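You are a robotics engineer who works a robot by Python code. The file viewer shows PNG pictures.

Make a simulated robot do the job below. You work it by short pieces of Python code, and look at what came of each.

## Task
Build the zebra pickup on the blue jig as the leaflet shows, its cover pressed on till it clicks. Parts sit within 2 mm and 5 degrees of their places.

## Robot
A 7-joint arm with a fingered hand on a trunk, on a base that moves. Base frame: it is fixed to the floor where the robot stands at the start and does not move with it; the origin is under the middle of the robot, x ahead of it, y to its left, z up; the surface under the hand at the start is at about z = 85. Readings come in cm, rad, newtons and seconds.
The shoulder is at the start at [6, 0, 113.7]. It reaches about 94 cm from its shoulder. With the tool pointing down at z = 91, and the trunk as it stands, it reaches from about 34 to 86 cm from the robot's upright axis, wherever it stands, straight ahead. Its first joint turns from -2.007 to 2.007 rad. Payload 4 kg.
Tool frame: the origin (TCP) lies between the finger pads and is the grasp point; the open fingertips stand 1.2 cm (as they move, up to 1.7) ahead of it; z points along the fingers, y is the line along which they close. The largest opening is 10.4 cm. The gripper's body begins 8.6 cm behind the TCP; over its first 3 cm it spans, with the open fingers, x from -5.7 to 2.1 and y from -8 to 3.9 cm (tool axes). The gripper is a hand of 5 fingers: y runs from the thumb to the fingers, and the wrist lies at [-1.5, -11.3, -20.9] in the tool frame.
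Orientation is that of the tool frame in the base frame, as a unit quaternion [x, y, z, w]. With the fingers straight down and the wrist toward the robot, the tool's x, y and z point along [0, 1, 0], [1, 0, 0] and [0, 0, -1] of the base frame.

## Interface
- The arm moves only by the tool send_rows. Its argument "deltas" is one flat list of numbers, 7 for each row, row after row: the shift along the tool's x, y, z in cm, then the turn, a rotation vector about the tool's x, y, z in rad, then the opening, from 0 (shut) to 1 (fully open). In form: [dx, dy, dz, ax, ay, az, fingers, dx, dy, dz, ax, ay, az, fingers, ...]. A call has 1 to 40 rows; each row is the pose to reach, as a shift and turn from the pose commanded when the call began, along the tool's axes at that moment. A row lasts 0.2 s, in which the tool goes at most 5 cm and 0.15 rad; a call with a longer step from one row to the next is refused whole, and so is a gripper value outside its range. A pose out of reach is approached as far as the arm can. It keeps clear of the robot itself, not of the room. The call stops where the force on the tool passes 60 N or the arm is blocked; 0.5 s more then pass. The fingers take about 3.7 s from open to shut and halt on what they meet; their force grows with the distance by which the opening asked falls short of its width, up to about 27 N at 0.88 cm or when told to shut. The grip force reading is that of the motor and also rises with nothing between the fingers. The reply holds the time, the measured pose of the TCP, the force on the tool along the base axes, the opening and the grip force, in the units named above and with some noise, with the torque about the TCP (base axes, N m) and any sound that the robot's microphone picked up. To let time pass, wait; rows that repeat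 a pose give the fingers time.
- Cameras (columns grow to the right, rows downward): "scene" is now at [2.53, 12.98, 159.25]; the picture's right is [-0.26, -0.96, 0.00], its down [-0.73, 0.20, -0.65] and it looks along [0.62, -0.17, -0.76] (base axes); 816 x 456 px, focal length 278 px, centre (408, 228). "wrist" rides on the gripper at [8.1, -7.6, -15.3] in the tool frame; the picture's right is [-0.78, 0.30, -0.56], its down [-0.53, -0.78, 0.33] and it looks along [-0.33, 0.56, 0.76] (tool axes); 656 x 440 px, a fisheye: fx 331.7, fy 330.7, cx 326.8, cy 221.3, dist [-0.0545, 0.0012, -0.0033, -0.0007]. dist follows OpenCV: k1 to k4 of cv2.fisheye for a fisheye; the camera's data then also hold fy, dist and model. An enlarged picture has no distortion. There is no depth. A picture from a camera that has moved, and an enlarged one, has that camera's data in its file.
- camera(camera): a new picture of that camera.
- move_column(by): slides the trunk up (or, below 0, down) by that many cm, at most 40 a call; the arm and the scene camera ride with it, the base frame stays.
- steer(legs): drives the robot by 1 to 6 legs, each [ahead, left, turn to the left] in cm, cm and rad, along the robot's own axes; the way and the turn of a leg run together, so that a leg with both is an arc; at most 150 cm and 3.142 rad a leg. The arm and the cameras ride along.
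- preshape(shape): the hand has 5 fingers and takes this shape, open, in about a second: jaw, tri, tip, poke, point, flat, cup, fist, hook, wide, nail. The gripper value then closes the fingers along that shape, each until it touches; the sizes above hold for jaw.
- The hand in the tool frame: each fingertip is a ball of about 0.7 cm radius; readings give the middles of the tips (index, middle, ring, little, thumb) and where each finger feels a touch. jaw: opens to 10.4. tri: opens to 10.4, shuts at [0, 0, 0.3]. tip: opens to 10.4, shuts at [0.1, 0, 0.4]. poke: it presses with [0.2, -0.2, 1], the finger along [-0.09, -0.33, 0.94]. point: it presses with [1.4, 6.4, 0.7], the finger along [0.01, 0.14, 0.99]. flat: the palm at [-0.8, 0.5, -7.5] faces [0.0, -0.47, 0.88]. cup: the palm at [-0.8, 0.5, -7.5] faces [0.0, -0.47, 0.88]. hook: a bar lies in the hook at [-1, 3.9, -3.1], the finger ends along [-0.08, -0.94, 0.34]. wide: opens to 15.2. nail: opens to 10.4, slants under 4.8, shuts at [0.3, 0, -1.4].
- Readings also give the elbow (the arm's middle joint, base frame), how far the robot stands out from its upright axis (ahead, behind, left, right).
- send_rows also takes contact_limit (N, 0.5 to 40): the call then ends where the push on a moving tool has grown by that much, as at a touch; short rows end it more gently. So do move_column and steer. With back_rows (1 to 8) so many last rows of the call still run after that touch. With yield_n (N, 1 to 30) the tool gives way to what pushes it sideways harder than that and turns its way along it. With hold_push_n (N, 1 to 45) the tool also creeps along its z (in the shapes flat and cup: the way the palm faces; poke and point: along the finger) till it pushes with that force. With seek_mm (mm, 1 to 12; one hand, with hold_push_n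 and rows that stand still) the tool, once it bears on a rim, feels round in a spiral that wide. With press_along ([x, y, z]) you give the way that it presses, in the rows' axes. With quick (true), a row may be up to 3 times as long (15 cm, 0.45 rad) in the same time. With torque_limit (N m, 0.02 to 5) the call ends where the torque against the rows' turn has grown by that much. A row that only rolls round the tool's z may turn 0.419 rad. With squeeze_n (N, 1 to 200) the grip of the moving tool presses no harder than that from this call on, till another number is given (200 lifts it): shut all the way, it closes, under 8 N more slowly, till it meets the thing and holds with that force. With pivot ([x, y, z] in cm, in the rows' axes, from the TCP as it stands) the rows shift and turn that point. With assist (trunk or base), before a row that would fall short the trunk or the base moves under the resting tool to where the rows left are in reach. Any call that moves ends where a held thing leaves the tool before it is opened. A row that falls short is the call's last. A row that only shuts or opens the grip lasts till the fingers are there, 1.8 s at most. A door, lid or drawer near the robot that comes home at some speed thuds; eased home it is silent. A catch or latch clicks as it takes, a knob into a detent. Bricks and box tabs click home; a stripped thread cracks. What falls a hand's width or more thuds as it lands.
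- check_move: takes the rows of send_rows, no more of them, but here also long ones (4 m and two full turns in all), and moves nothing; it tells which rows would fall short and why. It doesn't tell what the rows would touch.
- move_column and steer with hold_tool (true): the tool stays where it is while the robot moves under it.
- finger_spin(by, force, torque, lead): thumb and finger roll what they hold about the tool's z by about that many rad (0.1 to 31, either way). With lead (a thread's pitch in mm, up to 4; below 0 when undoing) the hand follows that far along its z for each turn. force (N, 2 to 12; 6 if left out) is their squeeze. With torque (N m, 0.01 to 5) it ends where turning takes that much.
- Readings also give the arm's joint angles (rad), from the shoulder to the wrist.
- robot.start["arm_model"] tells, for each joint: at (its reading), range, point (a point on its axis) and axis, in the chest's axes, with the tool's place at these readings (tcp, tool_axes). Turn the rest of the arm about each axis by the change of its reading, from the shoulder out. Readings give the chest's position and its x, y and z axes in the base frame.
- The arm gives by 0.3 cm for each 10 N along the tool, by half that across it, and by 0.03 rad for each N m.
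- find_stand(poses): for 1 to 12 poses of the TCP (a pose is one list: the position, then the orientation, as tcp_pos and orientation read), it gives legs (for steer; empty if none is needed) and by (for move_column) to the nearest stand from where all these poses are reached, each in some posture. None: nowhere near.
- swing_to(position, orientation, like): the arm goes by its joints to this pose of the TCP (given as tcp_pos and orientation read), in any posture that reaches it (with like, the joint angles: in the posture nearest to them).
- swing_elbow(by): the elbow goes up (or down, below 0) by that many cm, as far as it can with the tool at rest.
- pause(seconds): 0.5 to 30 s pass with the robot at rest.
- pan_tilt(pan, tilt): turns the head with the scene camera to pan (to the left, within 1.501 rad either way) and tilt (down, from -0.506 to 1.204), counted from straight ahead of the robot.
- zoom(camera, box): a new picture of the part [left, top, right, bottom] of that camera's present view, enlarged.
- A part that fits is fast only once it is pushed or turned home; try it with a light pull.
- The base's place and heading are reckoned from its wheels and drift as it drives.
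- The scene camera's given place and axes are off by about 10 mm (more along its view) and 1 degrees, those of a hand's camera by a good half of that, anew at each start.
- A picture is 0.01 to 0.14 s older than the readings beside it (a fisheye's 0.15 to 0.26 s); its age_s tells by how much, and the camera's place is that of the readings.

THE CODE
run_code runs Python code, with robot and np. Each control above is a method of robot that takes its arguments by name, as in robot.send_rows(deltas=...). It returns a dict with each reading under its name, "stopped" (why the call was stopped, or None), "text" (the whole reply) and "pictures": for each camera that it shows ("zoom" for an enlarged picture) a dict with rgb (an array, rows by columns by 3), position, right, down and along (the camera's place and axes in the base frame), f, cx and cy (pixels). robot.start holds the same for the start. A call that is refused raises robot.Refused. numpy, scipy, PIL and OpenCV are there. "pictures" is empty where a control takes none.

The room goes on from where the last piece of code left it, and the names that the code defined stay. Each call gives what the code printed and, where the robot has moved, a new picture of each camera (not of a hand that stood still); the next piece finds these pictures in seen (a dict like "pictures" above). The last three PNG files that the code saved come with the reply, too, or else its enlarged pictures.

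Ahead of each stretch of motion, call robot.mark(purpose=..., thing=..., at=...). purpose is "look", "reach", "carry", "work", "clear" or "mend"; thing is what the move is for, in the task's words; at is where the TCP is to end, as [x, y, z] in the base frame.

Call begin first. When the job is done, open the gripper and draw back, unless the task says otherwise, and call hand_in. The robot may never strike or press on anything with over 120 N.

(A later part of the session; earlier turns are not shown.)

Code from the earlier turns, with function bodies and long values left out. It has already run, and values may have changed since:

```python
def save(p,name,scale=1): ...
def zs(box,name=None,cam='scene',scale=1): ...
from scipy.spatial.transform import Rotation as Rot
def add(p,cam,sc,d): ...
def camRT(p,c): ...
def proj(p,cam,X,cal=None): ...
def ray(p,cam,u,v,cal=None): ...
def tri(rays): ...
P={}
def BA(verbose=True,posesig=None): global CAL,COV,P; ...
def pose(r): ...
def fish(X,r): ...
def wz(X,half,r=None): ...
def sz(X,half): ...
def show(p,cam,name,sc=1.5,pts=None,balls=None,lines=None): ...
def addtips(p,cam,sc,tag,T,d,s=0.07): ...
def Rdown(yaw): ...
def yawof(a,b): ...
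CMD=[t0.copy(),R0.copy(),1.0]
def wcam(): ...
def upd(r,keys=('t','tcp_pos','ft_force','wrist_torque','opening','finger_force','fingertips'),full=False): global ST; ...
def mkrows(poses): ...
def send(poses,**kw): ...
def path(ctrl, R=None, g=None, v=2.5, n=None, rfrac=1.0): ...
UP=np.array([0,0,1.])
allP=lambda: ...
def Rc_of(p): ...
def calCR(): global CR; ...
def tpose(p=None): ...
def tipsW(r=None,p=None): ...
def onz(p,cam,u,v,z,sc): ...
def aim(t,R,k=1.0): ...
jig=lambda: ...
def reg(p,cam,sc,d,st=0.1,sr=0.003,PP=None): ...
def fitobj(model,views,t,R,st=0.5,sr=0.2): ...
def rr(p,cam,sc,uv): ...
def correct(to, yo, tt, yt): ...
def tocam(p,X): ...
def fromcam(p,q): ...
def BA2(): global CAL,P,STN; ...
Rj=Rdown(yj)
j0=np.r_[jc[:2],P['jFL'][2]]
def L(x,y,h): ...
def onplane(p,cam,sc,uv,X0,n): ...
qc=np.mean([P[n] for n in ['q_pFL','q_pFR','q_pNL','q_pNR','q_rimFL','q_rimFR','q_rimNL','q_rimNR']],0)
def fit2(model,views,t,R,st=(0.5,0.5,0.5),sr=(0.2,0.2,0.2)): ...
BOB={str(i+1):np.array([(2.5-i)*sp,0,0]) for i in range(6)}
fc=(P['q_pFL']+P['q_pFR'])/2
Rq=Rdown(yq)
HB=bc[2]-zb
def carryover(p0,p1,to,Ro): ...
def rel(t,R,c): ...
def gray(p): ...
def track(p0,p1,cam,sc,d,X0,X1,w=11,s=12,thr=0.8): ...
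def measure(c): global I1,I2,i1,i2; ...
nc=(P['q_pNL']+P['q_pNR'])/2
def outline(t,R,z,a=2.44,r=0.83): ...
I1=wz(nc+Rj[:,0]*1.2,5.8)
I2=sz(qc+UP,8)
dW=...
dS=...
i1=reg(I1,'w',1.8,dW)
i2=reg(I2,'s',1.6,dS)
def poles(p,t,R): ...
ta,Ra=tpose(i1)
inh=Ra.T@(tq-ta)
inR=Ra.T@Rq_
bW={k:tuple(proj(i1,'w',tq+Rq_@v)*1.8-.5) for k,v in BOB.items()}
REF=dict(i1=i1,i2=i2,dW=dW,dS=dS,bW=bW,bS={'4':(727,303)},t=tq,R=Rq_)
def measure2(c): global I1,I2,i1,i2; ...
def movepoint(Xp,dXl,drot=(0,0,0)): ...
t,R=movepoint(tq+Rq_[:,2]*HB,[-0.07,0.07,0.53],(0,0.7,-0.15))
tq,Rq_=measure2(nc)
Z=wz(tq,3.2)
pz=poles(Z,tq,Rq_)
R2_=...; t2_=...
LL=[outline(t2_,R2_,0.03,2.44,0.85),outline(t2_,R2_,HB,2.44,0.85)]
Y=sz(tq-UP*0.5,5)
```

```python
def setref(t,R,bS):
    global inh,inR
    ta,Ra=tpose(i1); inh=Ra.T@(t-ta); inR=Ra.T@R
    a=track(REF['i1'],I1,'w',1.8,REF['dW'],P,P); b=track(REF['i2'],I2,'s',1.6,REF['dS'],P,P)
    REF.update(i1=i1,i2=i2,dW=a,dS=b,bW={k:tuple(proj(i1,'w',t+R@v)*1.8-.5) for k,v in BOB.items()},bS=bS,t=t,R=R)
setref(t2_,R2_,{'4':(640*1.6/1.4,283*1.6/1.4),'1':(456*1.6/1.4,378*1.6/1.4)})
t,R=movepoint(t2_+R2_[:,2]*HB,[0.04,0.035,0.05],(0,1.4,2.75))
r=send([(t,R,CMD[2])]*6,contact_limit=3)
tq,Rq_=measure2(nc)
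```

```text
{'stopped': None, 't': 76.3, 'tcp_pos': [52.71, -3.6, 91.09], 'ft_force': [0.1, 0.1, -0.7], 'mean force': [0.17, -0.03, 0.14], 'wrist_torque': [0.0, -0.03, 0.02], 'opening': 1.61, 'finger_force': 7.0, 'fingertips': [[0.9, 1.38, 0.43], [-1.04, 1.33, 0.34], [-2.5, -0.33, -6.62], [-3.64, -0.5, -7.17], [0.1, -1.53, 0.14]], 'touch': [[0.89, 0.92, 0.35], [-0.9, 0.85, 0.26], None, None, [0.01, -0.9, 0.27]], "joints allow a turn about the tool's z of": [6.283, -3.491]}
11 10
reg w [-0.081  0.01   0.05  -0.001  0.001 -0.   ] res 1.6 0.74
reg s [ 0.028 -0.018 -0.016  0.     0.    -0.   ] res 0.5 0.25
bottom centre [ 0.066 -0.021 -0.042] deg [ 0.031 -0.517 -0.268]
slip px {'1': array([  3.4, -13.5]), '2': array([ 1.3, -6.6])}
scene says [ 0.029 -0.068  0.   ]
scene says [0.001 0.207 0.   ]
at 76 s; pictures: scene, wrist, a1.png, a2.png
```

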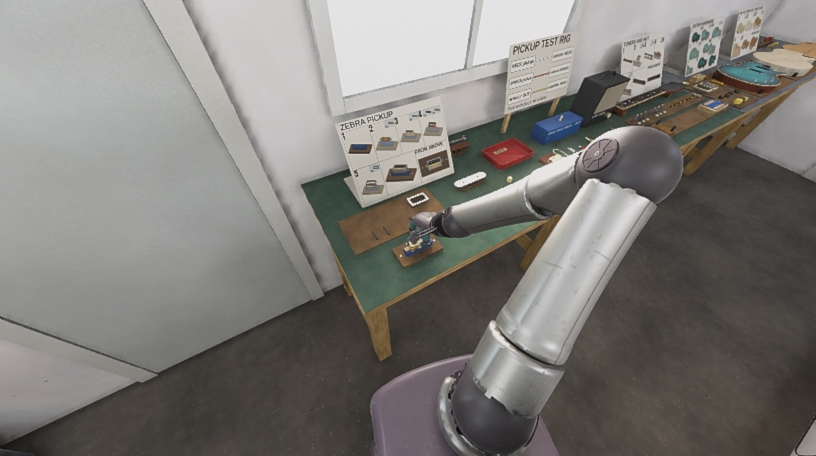

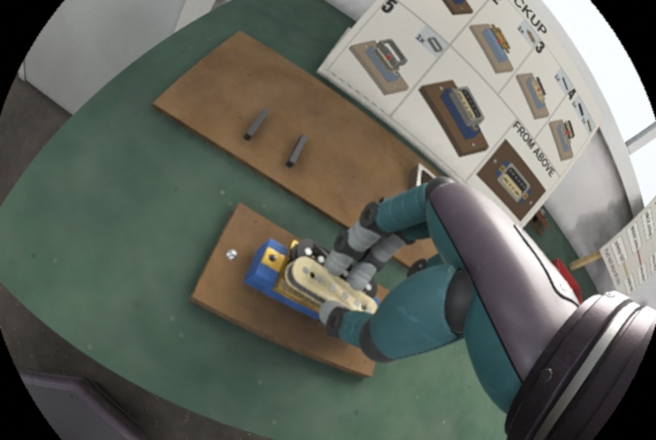

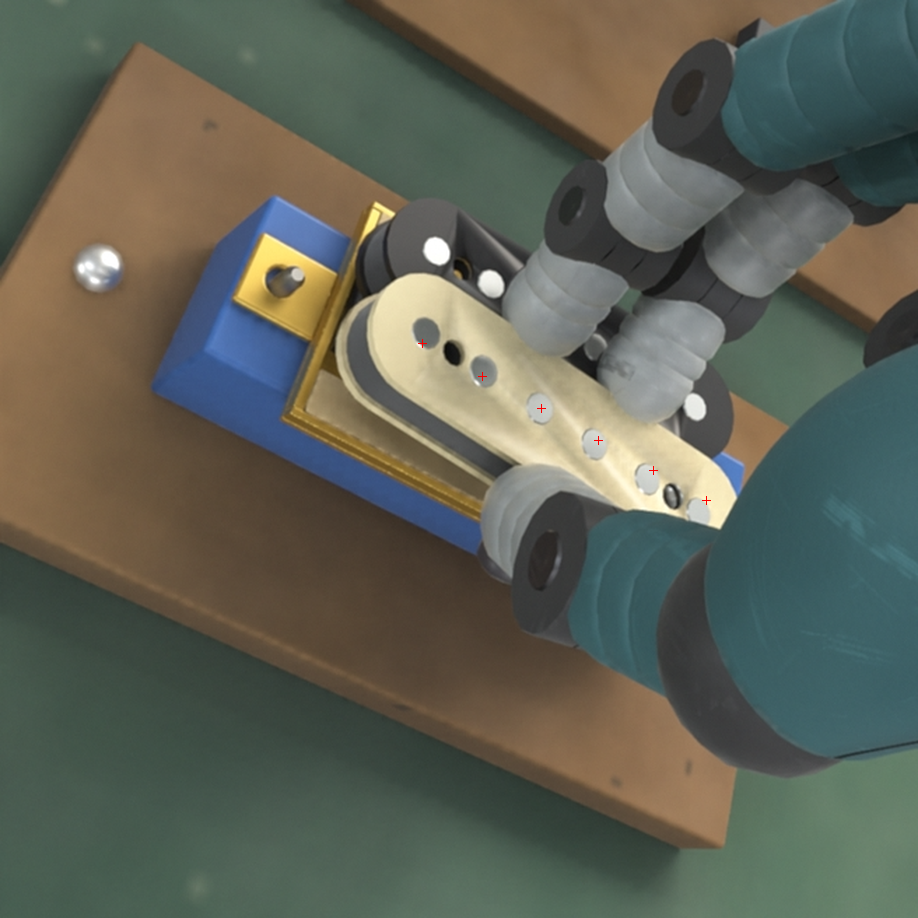

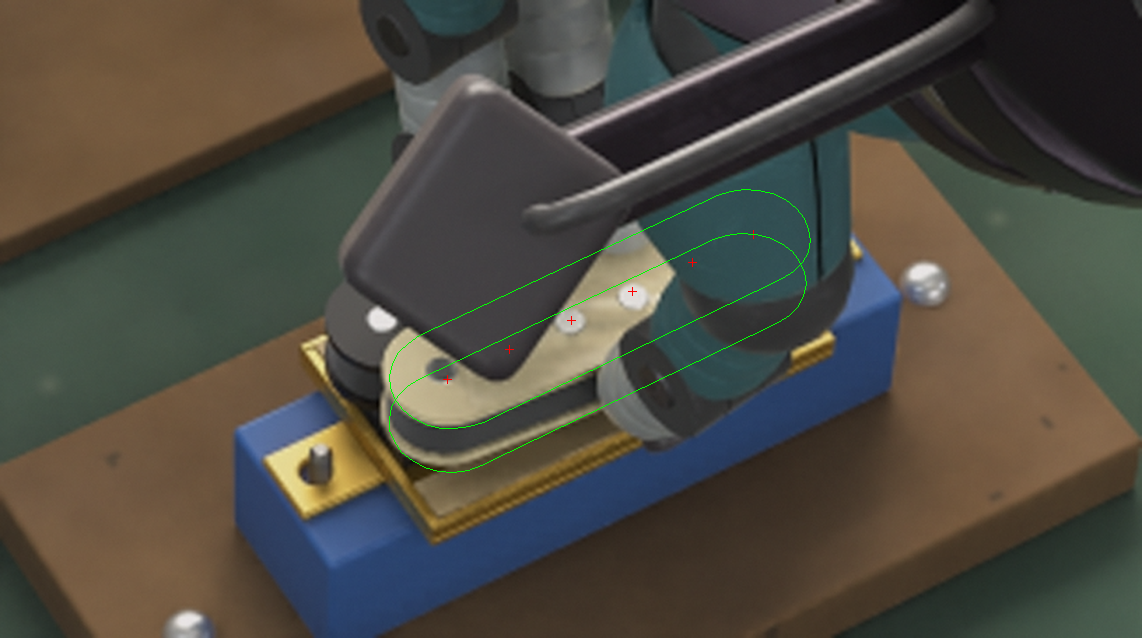

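```python
def refit(extra=[],sv=[]):
    Z=wz(tq,3.2); Z.update({k:i1[k] for k in ('position','right','down','along')})
    pz=[(k,uv) for k,uv in poles(Z,tq,Rq_) if np.linalg.norm(proj(Z,'w',tq+Rq_@BOB[k])-uv)<30]
    t2_,R2_=fit2(BOB,[(Z,'w',1,1.3,pz),(i1,'w',1.4,1.0,extra),(i2,'s',1.4,1.0,sv)],tq,Rq_,st=(0.1,0.1,0.06),sr=(0.005,0.03,0.1)); rel(t2_,R2_,nc)
    LL=[outline(t2_,R2_,0.03,2.44,0.85),outline(t2_,R2_,HB,2.44,0.85)]
    Y=sz(tq-UP*0.5,5); Y.update({k:i2[k] for k in ('position','right','down','along')})
    show(Y,'s','a1.png',1.3,pts=[t2_+R2_@v for v in BOB.values()],lines=LL)
    show(Z,'w','a2.png',1.6,pts=[t2_+R2_@v for v in BOB.values()],lines=LL)
    for n,x in (('q_pNL',2),('q_pNR',-2)): print(n,(t2_+R2_@np.array([x,0,HB])-P[n])@Rq)
    return t2_,R2_
t2_,R2_=refit(sv=[('1',(440,369)),('3',(570,321)),('4',(633,297))])
```

```text
1 [  3.855 -13.573] 1162
2 [-0.188 -7.104] 1154
3 [-3.05  -1.139] 1127
4 [-5.952  4.932] 1038
5 [-8.851 11.284] 1015
6 [-300.478  -28.4  ] 159220
fit [ 0.04 -0.04  0.01] deg [-0.001  1.588  3.817] sd [0.024 0.024 0.045] [0.286 0.446 0.279] res [-0.1 -0.4  0.6 -0.4  0.1  0.  -0.   0.2  0.1 -0.1  0.9  1.6 -0.5  0.6 -0.2  0.3]
bottom centre [ 0.135 -0.061 -0.032] deg [0.016 1.07  3.549]
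q_pNL [ 0.128  0.059 -0.069]
q_pNR [ 0.141 -0.181  0.005]
at 76 s; pictures: a1.png, a2.png
```

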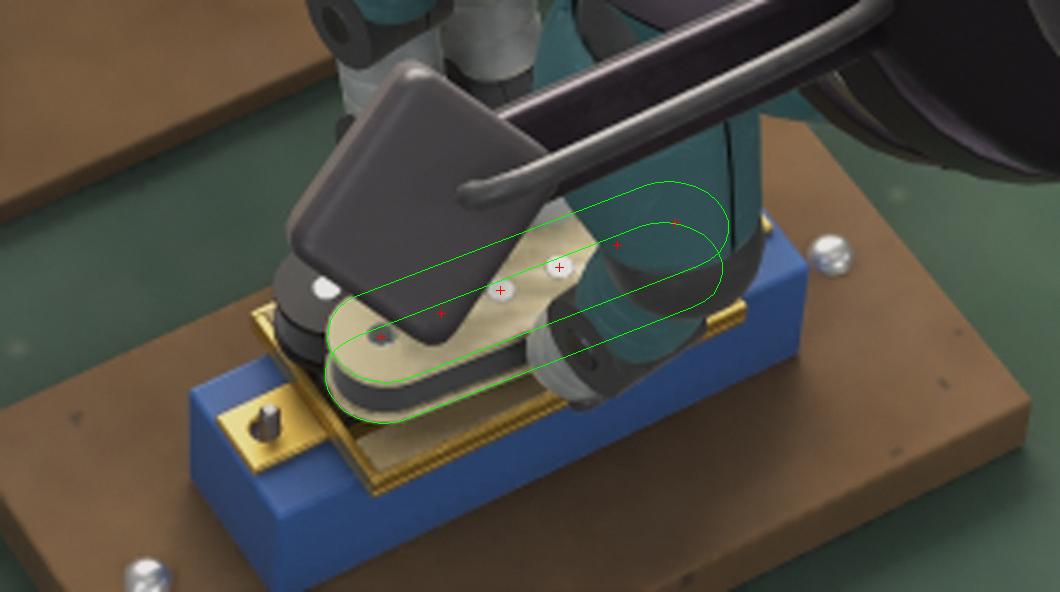

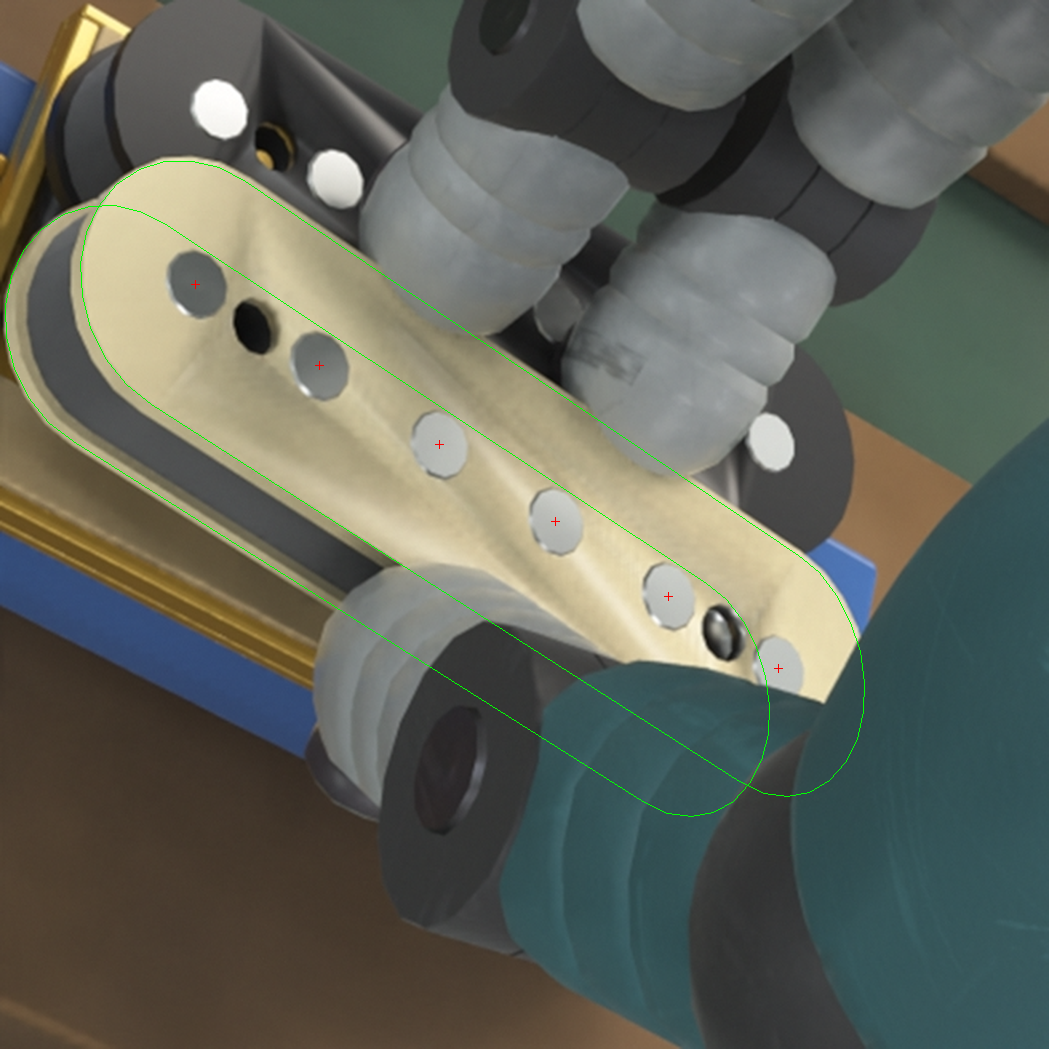

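```python
setref(t2_,R2_,{k:(u*1.6/1.4,v*1.6/1.4) for k,(u,v) in [('1',(440,369)),('3',(570,321)),('4',(633,297))]})
t,R=movepoint(t2_+R2_[:,2]*HB,[-0.125,0.045,-0.07],(-6,-0.8,-3.0))
ps=path([t],R,n=3)
r=send(ps+ps[-1:]*4)
tq,Rq_=measure2(nc)
t2_,R2_=refit()
```

```text
{'stopped': None, 't': 77.9, 'tcp_pos': [52.64, -4.0, 91.31], 'ft_force': [1.1, -0.1, -1.4], 'mean force': [-0.18, -0.4, -0.27], 'wrist_torque': [0.0, 0.0, 0.02], 'opening': 1.67, 'finger_force': 7.3, 'fingertips': [[0.9, 1.38, 0.43], [-1.03, 1.44, 0.37], [-2.5, -0.33, -6.62], [-3.64, -0.5, -7.17], [0.07, -1.57, 0.32]], 'touch': [[0.97, 0.94, 0.49], [-0.89, 0.83, 0.26], None, None, [-0.07, -0.92, 0.29]], "joints allow a turn about the tool's z of": [6.283, -3.491]}
10 8
reg w [-0.003  0.002  0.142 -0.001  0.001 -0.001] res 2.3 0.77
reg s [ 0.019 -0.012 -0.016  0.    -0.    -0.   ] res 0.6 0.27
bottom centre [-0.013  0.045 -0.146] deg [-6.069  0.568  0.426]
slip px {'1': array([1. , 1.8]), '2': array([0.5, 0.8]), '4': array([0.5, 0.3]), '5': array([ 0.2, -0.3]), '6': array([-0.7,  0.6])}
scene says [-0.032  0.023  0.   ]
scene says [0.152 0.137 0.   ]
1 [1.029 1.27 ] 1169
2 [0.323 0.977] 1155
3 [0.562 0.333] 1123
4 [ 0.332 -0.156] 1052
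5 [0.314 0.412] 1077
6 [-116.606 -130.498] 265060
fit [-0.012  0.003  0.008] deg [ 0.     0.197 -0.218] sd [0.028 0.03  0.052] [0.286 0.491 0.3  ] res [-0.4 -0.2  0.4 -0.2 -0.   0.3  0.1  0.6 -0.1 -0.5]
bottom centre [-0.021  0.049 -0.138] deg [-6.071  0.754  0.198]
q_pNL [-0.024  0.051 -0.165]
q_pNR [-0.019  0.047 -0.112]
at 78 s; pictures: scene, wrist, a1.png, a2.png
```

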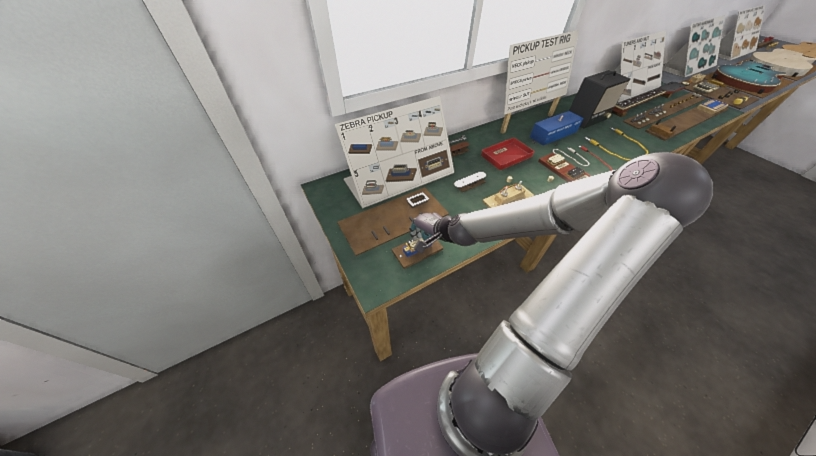

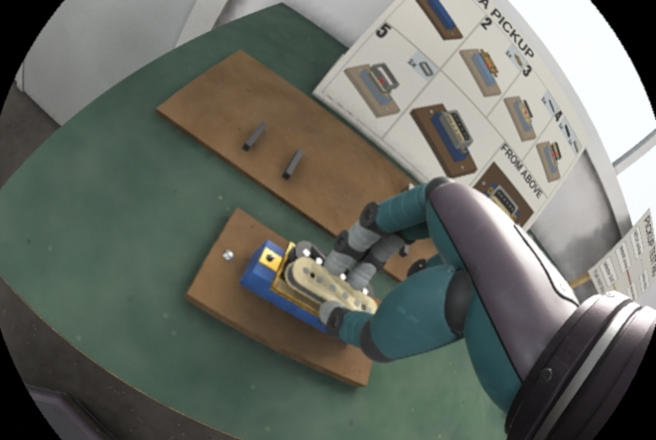

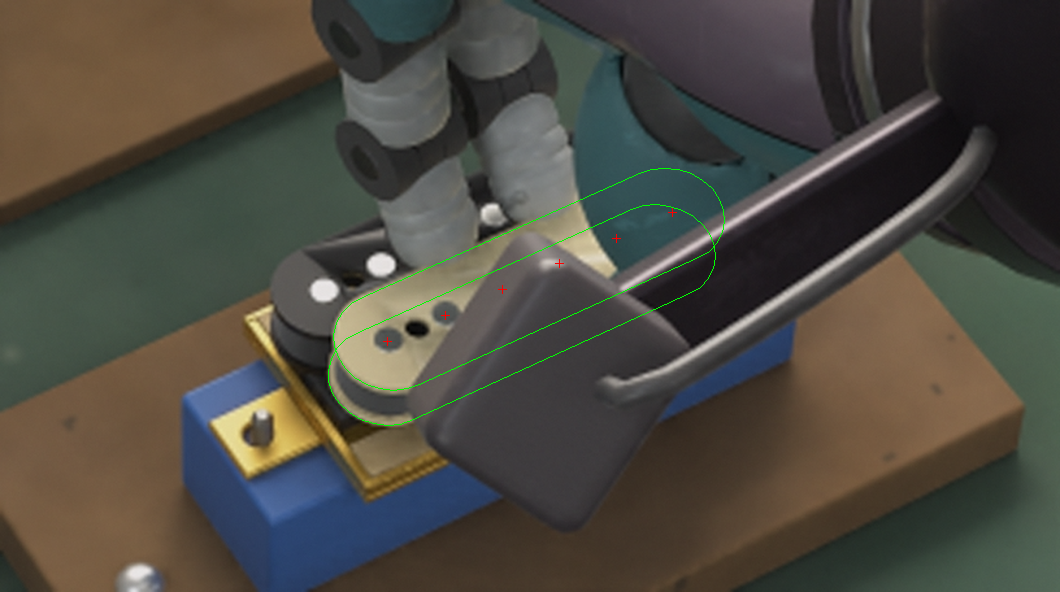

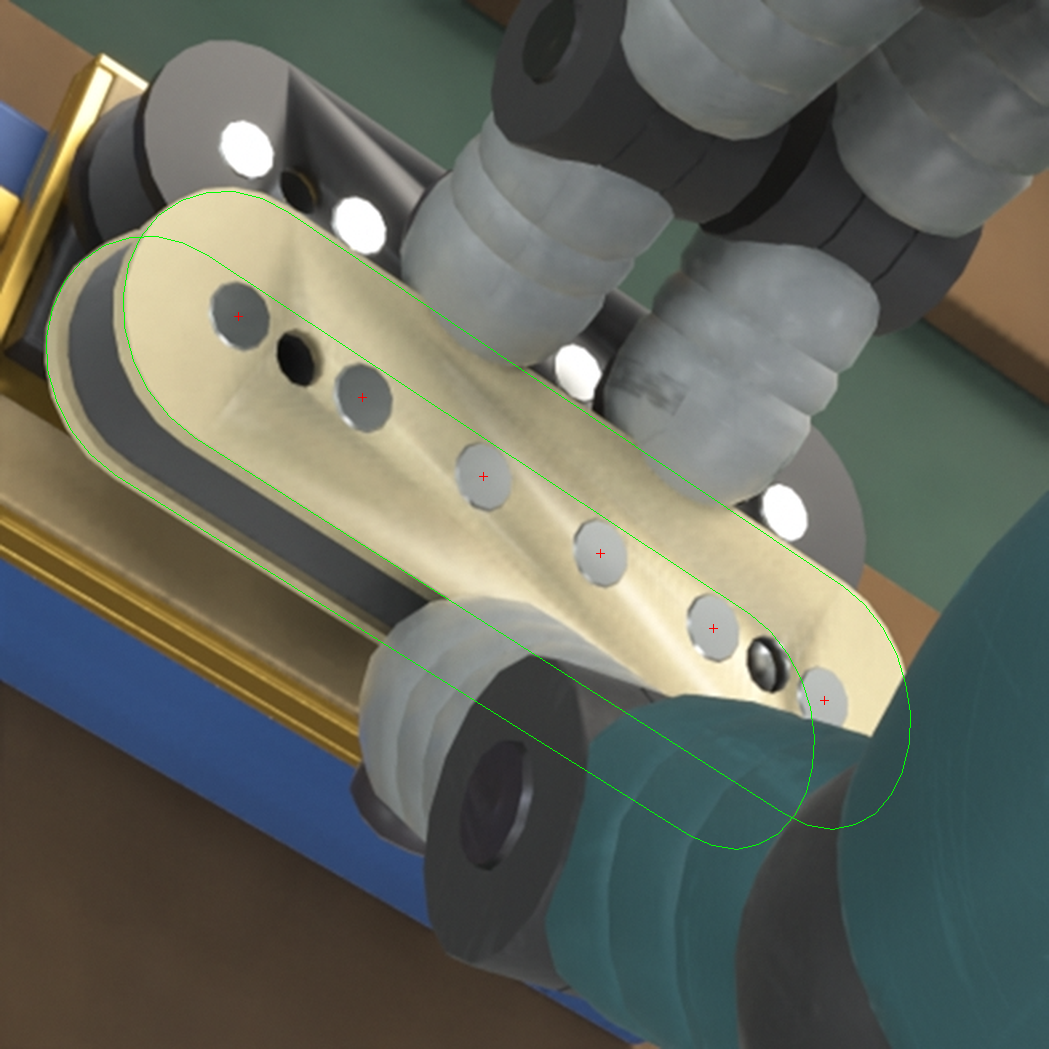

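```python
setref(t2_,R2_,{k:tuple(proj(i2,'s',t2_+R2_@BOB[k])*1.6-.5) for k in '1'})
t=CMD[0]+Rq@np.array([0.02,-0.05,0]); R=CMD[1]
r=send([(t-UP*z,R,CMD[2]) for z in (0.04,0.16,0.28,0.4,0.4,0.4,0.4)])
tq,Rq_=measure2(nc)
t2_,R2_=refit()
```

```text
{'stopped': None, 't': 79.4, 'tcp_pos': [52.63, -3.8, 91.06], 'ft_force': [1.0, -0.3, 2.7], 'mean force': [0.47, -0.7, 1.79], 'wrist_torque': [-0.02, -0.06, 0.01], 'opening': 1.63, 'finger_force': 7.3, 'fingertips': [[0.84, 1.4, 0.48], [-1.02, 1.35, 0.29], [-2.5, -0.33, -6.62], [-3.64, -0.5, -7.17], [0.07, -1.57, 0.32]], 'touch': [[0.91, 0.95, 0.32], [-1.07, 0.88, 0.73], None, None, [-0.13, -0.94, 0.25]], "joints allow a turn about the tool's z of": [6.283, -3.491]}
10 8
reg w [ 0.019 -0.019  0.074  0.     0.001  0.   ] res 2.3 0.85
reg s [ 0.022 -0.019 -0.013  0.     0.    -0.   ] res 0.7 0.35
bottom centre [ 0.021 -0.027  0.131] deg [-6.11   0.663  0.227]
slip px {'1': array([-2.3,  1.5]), '2': array([-1.3,  0.7]), '3': array([-0.2,  0.4]), '4': array([0.8, 0.5]), '5': array([1.8, 0. ]), '6': array([2. , 0.6])}
scene says [-0.019 -0.055  0.   ]
1 [-1.648  1.857] 1178
2 [-1.277  1.504] 1155
3 [-0.276  0.721] 1128
4 [0.714 0.247] 1052
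5 [1.313 0.274] 1034
6 [-100.969 -110.865] 259550
fit [-0.002 -0.008 -0.004] deg [-0.    -0.752 -0.105] sd [0.028 0.029 0.052] [0.286 0.505 0.305] res [-0.1  0.   0.3 -0.2 -0.   0.2 -0.3  0.3  0.1 -0.3]
bottom centre [ 0.006 -0.035  0.129] deg [-6.109 -0.094  0.162]
q_pNL [ 0.004 -0.033  0.132]
q_pNR [ 0.008 -0.038  0.126]
at 79 s; pictures: scene, wrist, a1.png, a2.png
```

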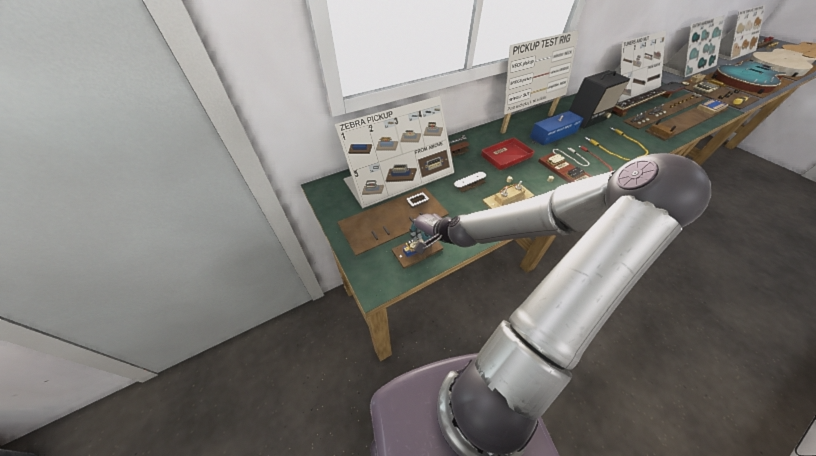

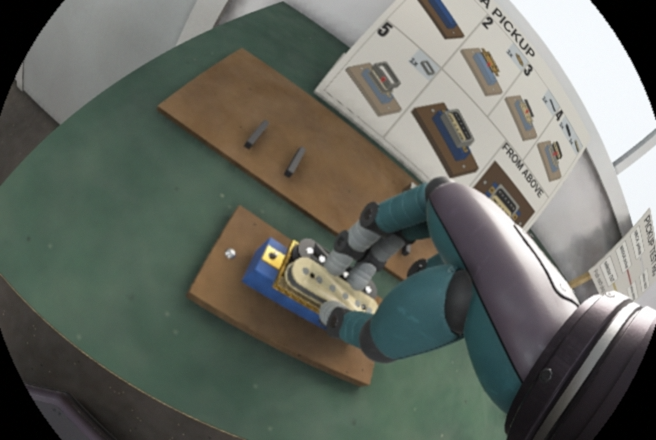

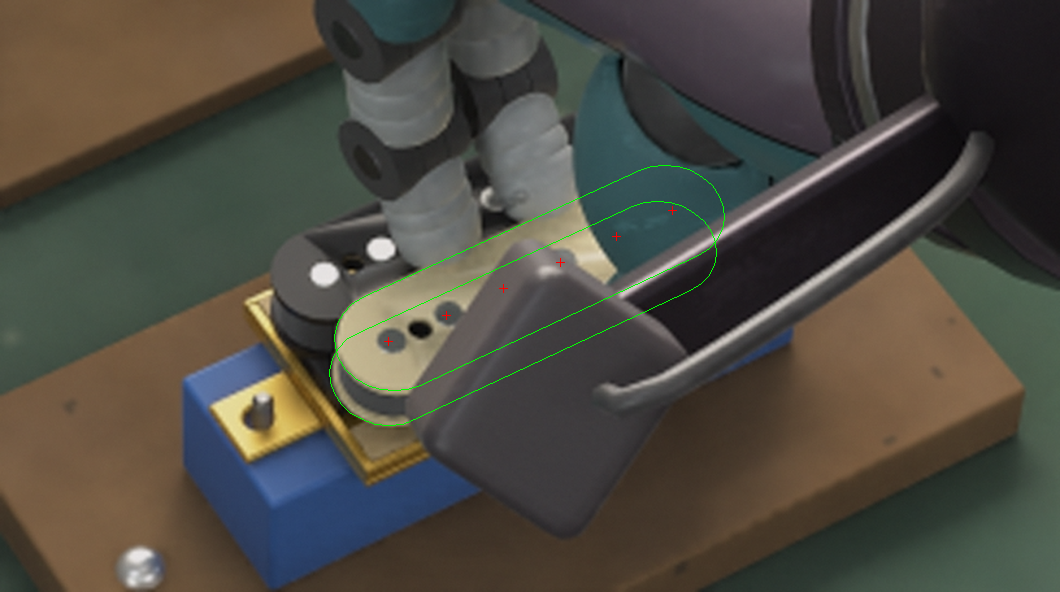

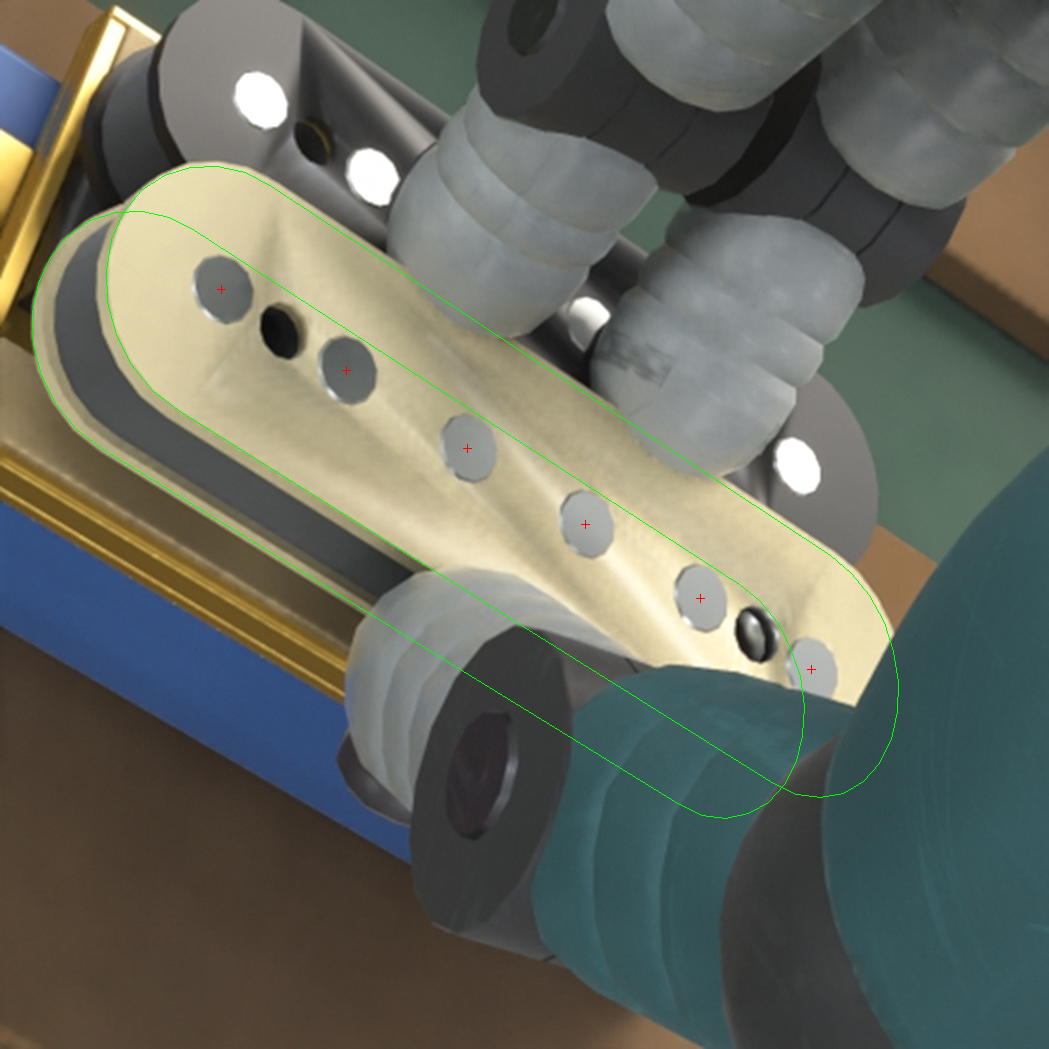

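```python
setref(t2_,R2_,{k:tuple(proj(i2,'s',t2_+R2_@BOB[k])*1.6-.5) for k in '1'})
t,R=movepoint(t2_+R2_[:,2]*HB,[0.0,0.025,0.1],(-4,0,0))
ps=path([t],R,n=5)
r=send(ps+ps[-1:]*3)
tq,Rq_=measure2(nc)
t2_,R2_=refit()
```

```text
{'stopped': None, 't': 81.1, 'tcp_pos': [52.5, -4.03, 90.9], 'ft_force': [0.1, 0.4, 1.7], 'mean force': [0.2, -0.05, 2.49], 'wrist_torque': [-0.04, -0.02, 0.0], 'opening': 1.64, 'finger_force': 6.9, 'fingertips': [[0.84, 1.4, 0.48], [-1.12, 1.48, 0.37], [-2.5, -0.33, -6.62], [-3.64, -0.5, -7.17], [-0.1, -1.52, 0.23]], 'touch': [[0.81, 0.79, 0.35], [-1.11, 0.97, 0.67], None, None, [-0.08, -0.93, 0.27]], "joints allow a turn about the tool's z of": [6.283, -3.491]}
10 6
reg w [ 0.082  0.019  0.11  -0.001  0.002  0.001] res 3.3 1.25
reg s [ 0.008  0.004 -0.004 -0.001  0.     0.001] res 1.2 0.45
bottom centre [-0.052 -0.026  0.197] deg [-10.297   0.004   0.256]
slip px {'1': array([2.2, 7.5]), '2': array([3. , 5.7]), '3': array([3.4, 4.3]), '4': array([3.8, 1.6]), '5': array([3.7, 0.1]), '6': array([4.3, 3. ])}
scene says [-0.019 -0.029  0.   ]
1 [2.475 7.554] 1168
2 [2.349 5.949] 1152
3 [2.765 3.815] 1107
4 [3.073 1.512] 1033
5 [ 2.736 -0.201] 1021
6 [-119.564 -123.379] 263835
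fit [-0.044 -0.008  0.002] deg [ 0.     0.574 -1.474] sd [0.028 0.029 0.052] [0.286 0.48  0.287] res [-0.4  0.1  0.4 -0.3  0.1 -0.1 -0.2  0.3  0.1 -0.1]
bottom centre [-0.085 -0.034  0.2  ] deg [-10.298   0.444  -1.265]
q_pNL [-0.088 -0.082  0.189]
q_pNR [-0.082  0.015  0.212]
at 81 s; pictures: scene, wrist, a1.png, a2.png
```

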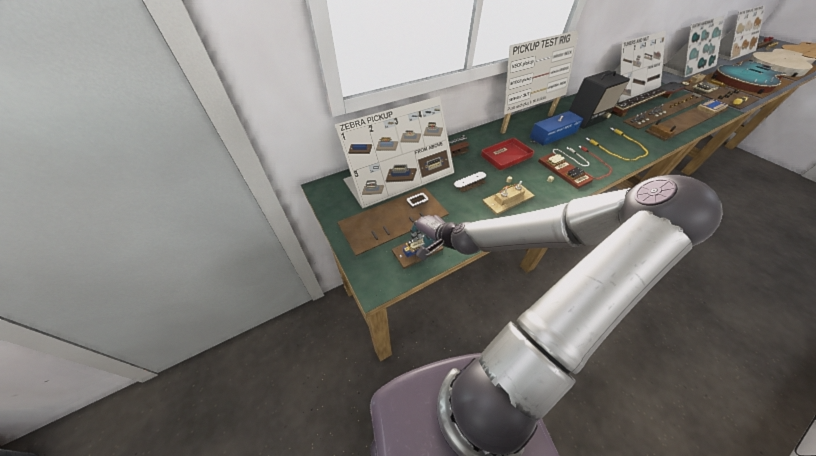

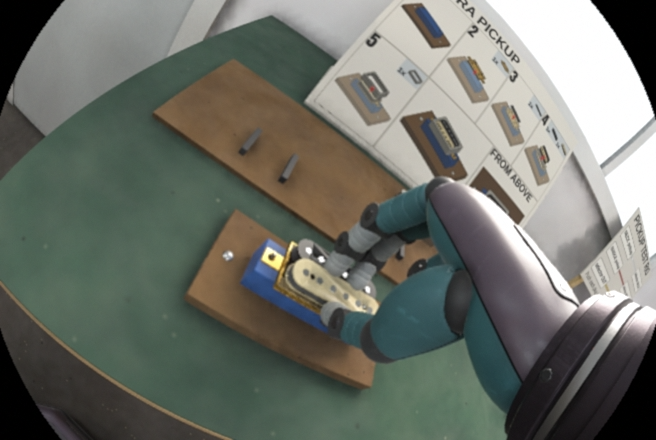

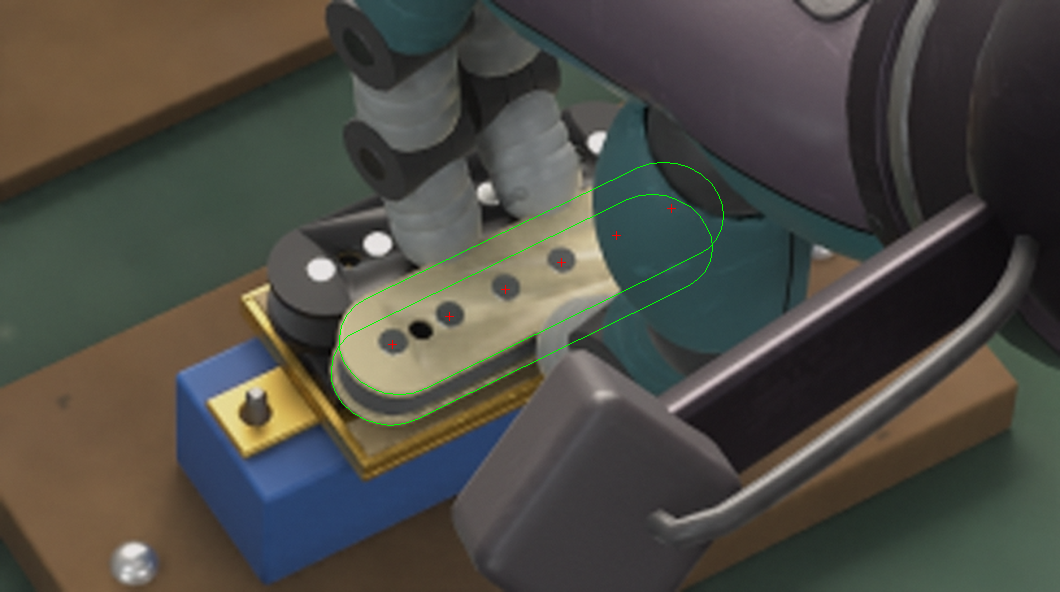

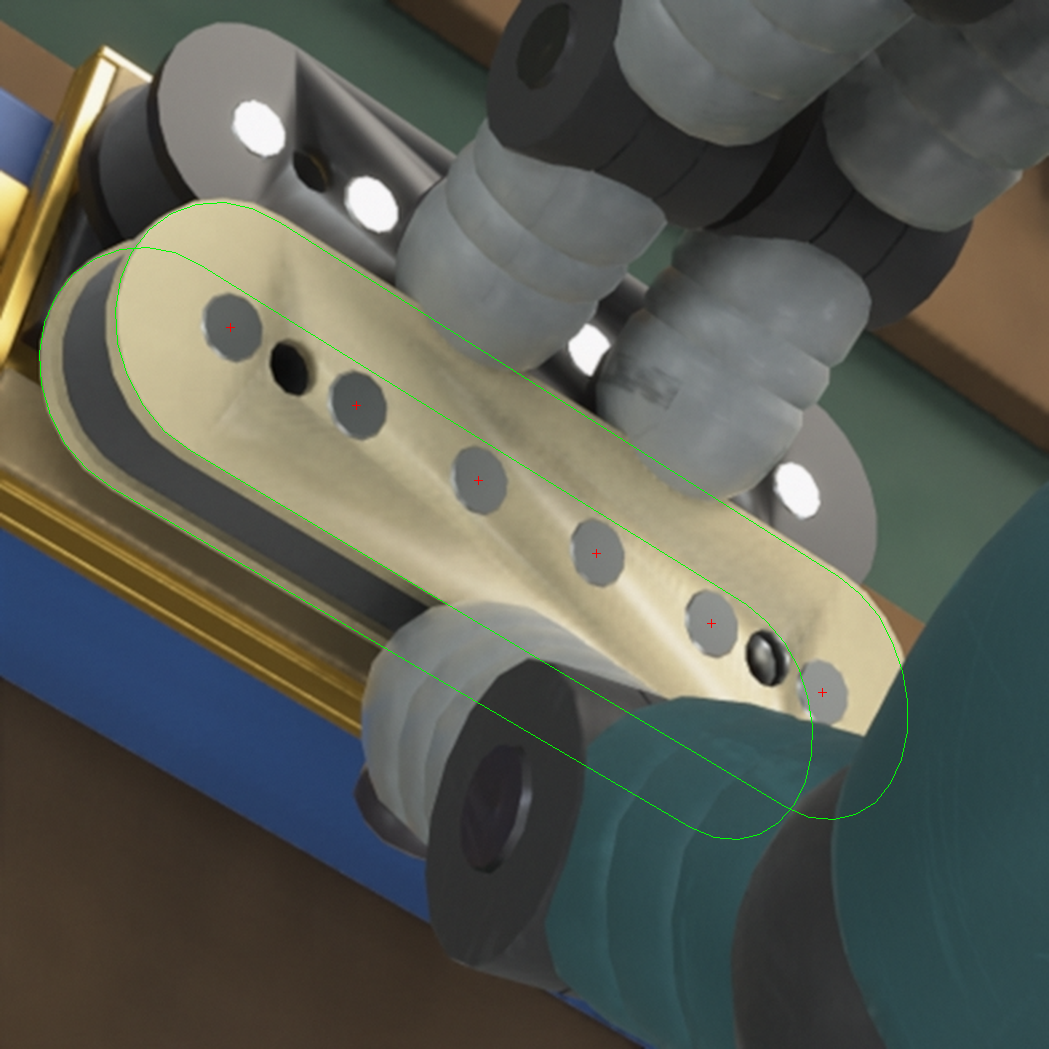

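```python
robot.mark(purpose='clear',thing='cream bobbin',at=[float(x) for x in CMD[0]+UP*3])
r=send([(CMD[0]+UP*0.07,CMD[1],0.26)])
I1=wz(nc+Rj[:,0]*1.0,5.0); I2=sz(qc+UP,7)
seat=j0[2]+0.47+HB; cs_=np.r_[nc[:2],seat]; bs_=np.r_[fc[:2],seat]
PT=[c+Rq@v for c in (cs_,bs_) for v in BOB.values()]
show(I1,'w','a1.png',1.6,pts=PT); show(I2,'s','a2.png',1.6,pts=PT)
```

```text
{'stopped': None, 't': 82.5, 'tcp_pos': [52.64, -3.91, 90.77], 'ft_force': [0.7, 0.7, 0.3], 'wrist_torque': [-0.02, 0.03, -0.01], 'opening': 2.81, 'finger_force': 0.0, 'fingertips': [[0.92, 2.07, 0.32], [-0.92, 1.98, 0.39], [-2.54, -0.68, -5.65], [-3.56, -0.74, -6.26], [-0.02, -2.04, 0.29]], "joints allow a turn about the tool's z of": [6.283, -3.491]}
at 83 s; pictures: scene, wrist, a1.png, a2.png
```

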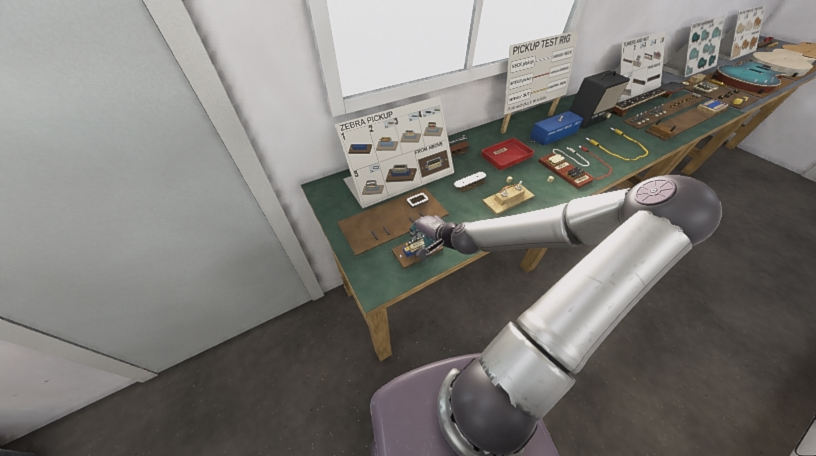

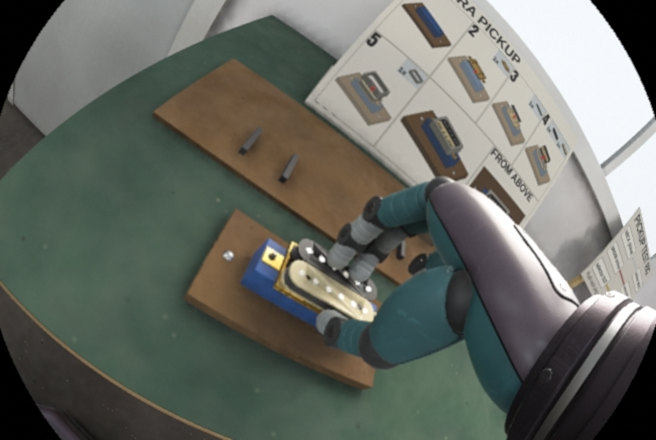

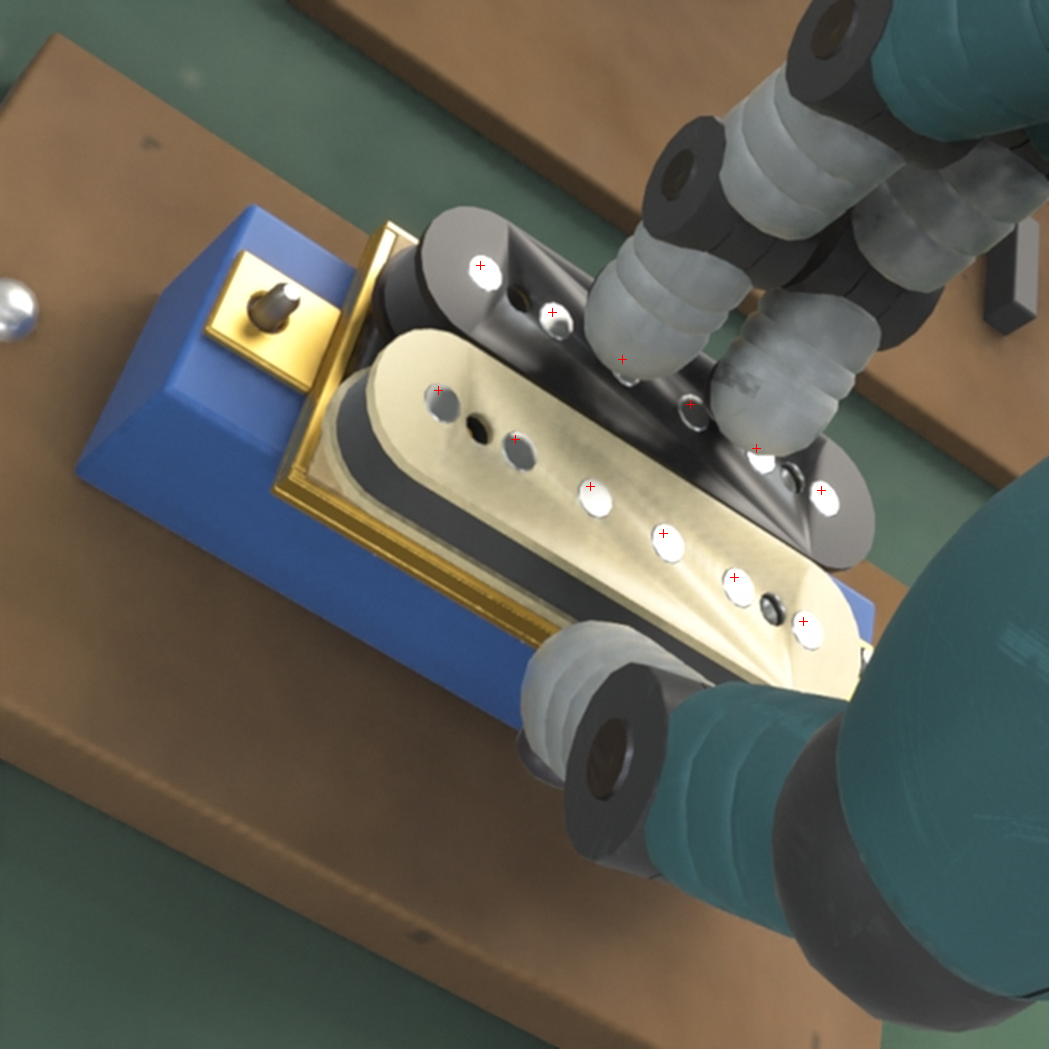

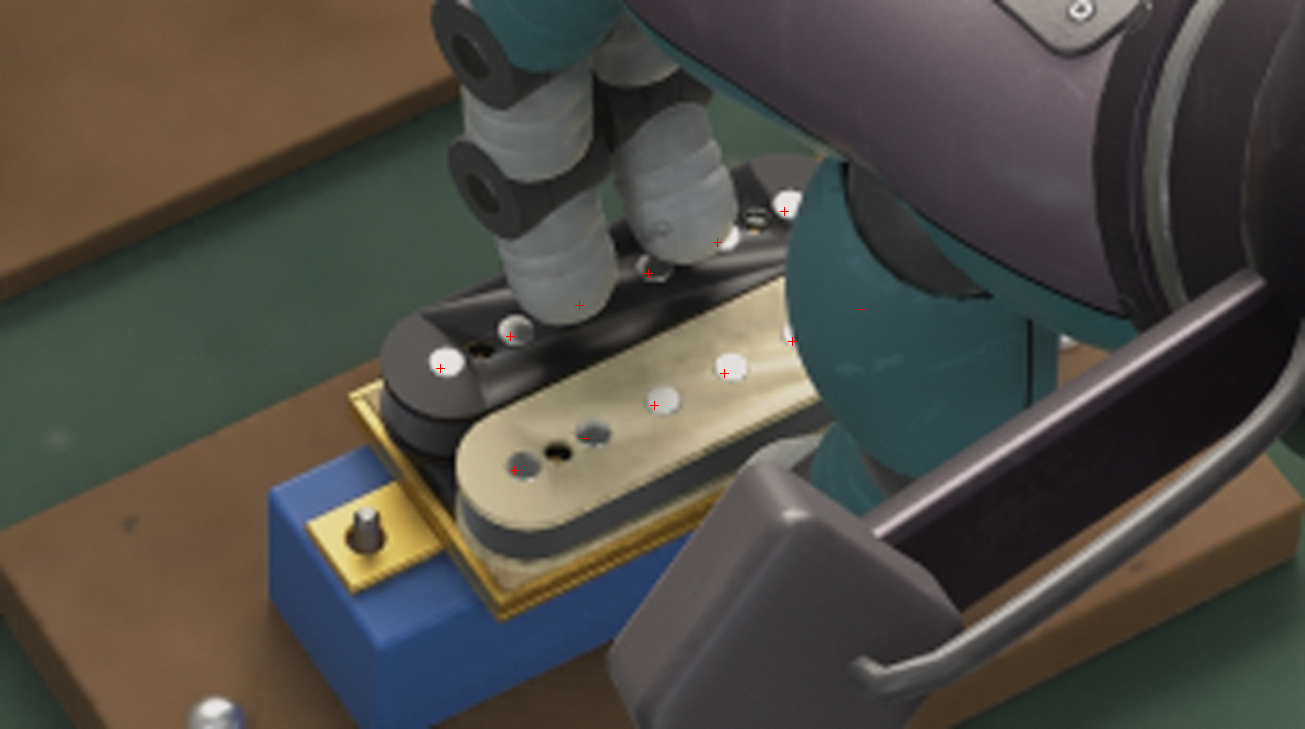

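```python
vc=np.mean([P[n] for n in ('cvFL','cvFR','cvNL','cvNR')],0); yv=yawof(P['cvFL']+P['cvNL'],P['cvFR']+P['cvNR']); Rv=Rdown(yv); print(vc,np.degrees(yv))
h=vc+UP*3.5
robot.mark(purpose='reach',thing='cover',at=[float(x) for x in vc-UP*0.2])
ps=path([CMD[0]+UP*4,CMD[0]+UP*4.5,h+UP*4,h],Rv,0.52,v=1.9)
r=send(ps+ps[-1:]*2)
T=tipsW(); print((T-vc)@Rv)
K1=wz(vc,6); show(K1,'w','a1.png',1.8,pts=[P[n] for n in P if n[:2] in('sp','bd','cv') or n in ('r1','r2','r3','r4','r5')])
K2=sz(qc+UP,7); show(K2,'s','a2.png',1.6)
```

```text
[74.703 -9.625 87.136] 15.88916039277962
{'stopped': None, 't': 85.9, 'tcp_pos': [74.67, -9.52, 90.74], 'ft_force': [-0.6, -0.6, -0.5], 'mean force': [-0.29, 0.14, -0.27], 'wrist_torque': [-0.02, -0.02, 0.01], 'opening': 5.28, 'finger_force': 0.1, 'fingertips': [[0.87, 3.24, 0.32], [-0.8, 3.36, 0.22], [-2.54, -0.68, -5.65], [-3.6, -0.83, -6.16], [-0.01, -3.52, 0.27]], "joints allow a turn about the tool's z of": [2.094, -0.873]}
[[ 1.061  3.252 -3.164]
 [-0.609  3.373 -3.262]
 [-2.364 -0.7   -9.104]
 [-3.426 -0.853 -9.611]
 [ 0.175 -3.508 -3.173]]
at 86 s; pictures: scene, wrist, a1.png, a2.png
```

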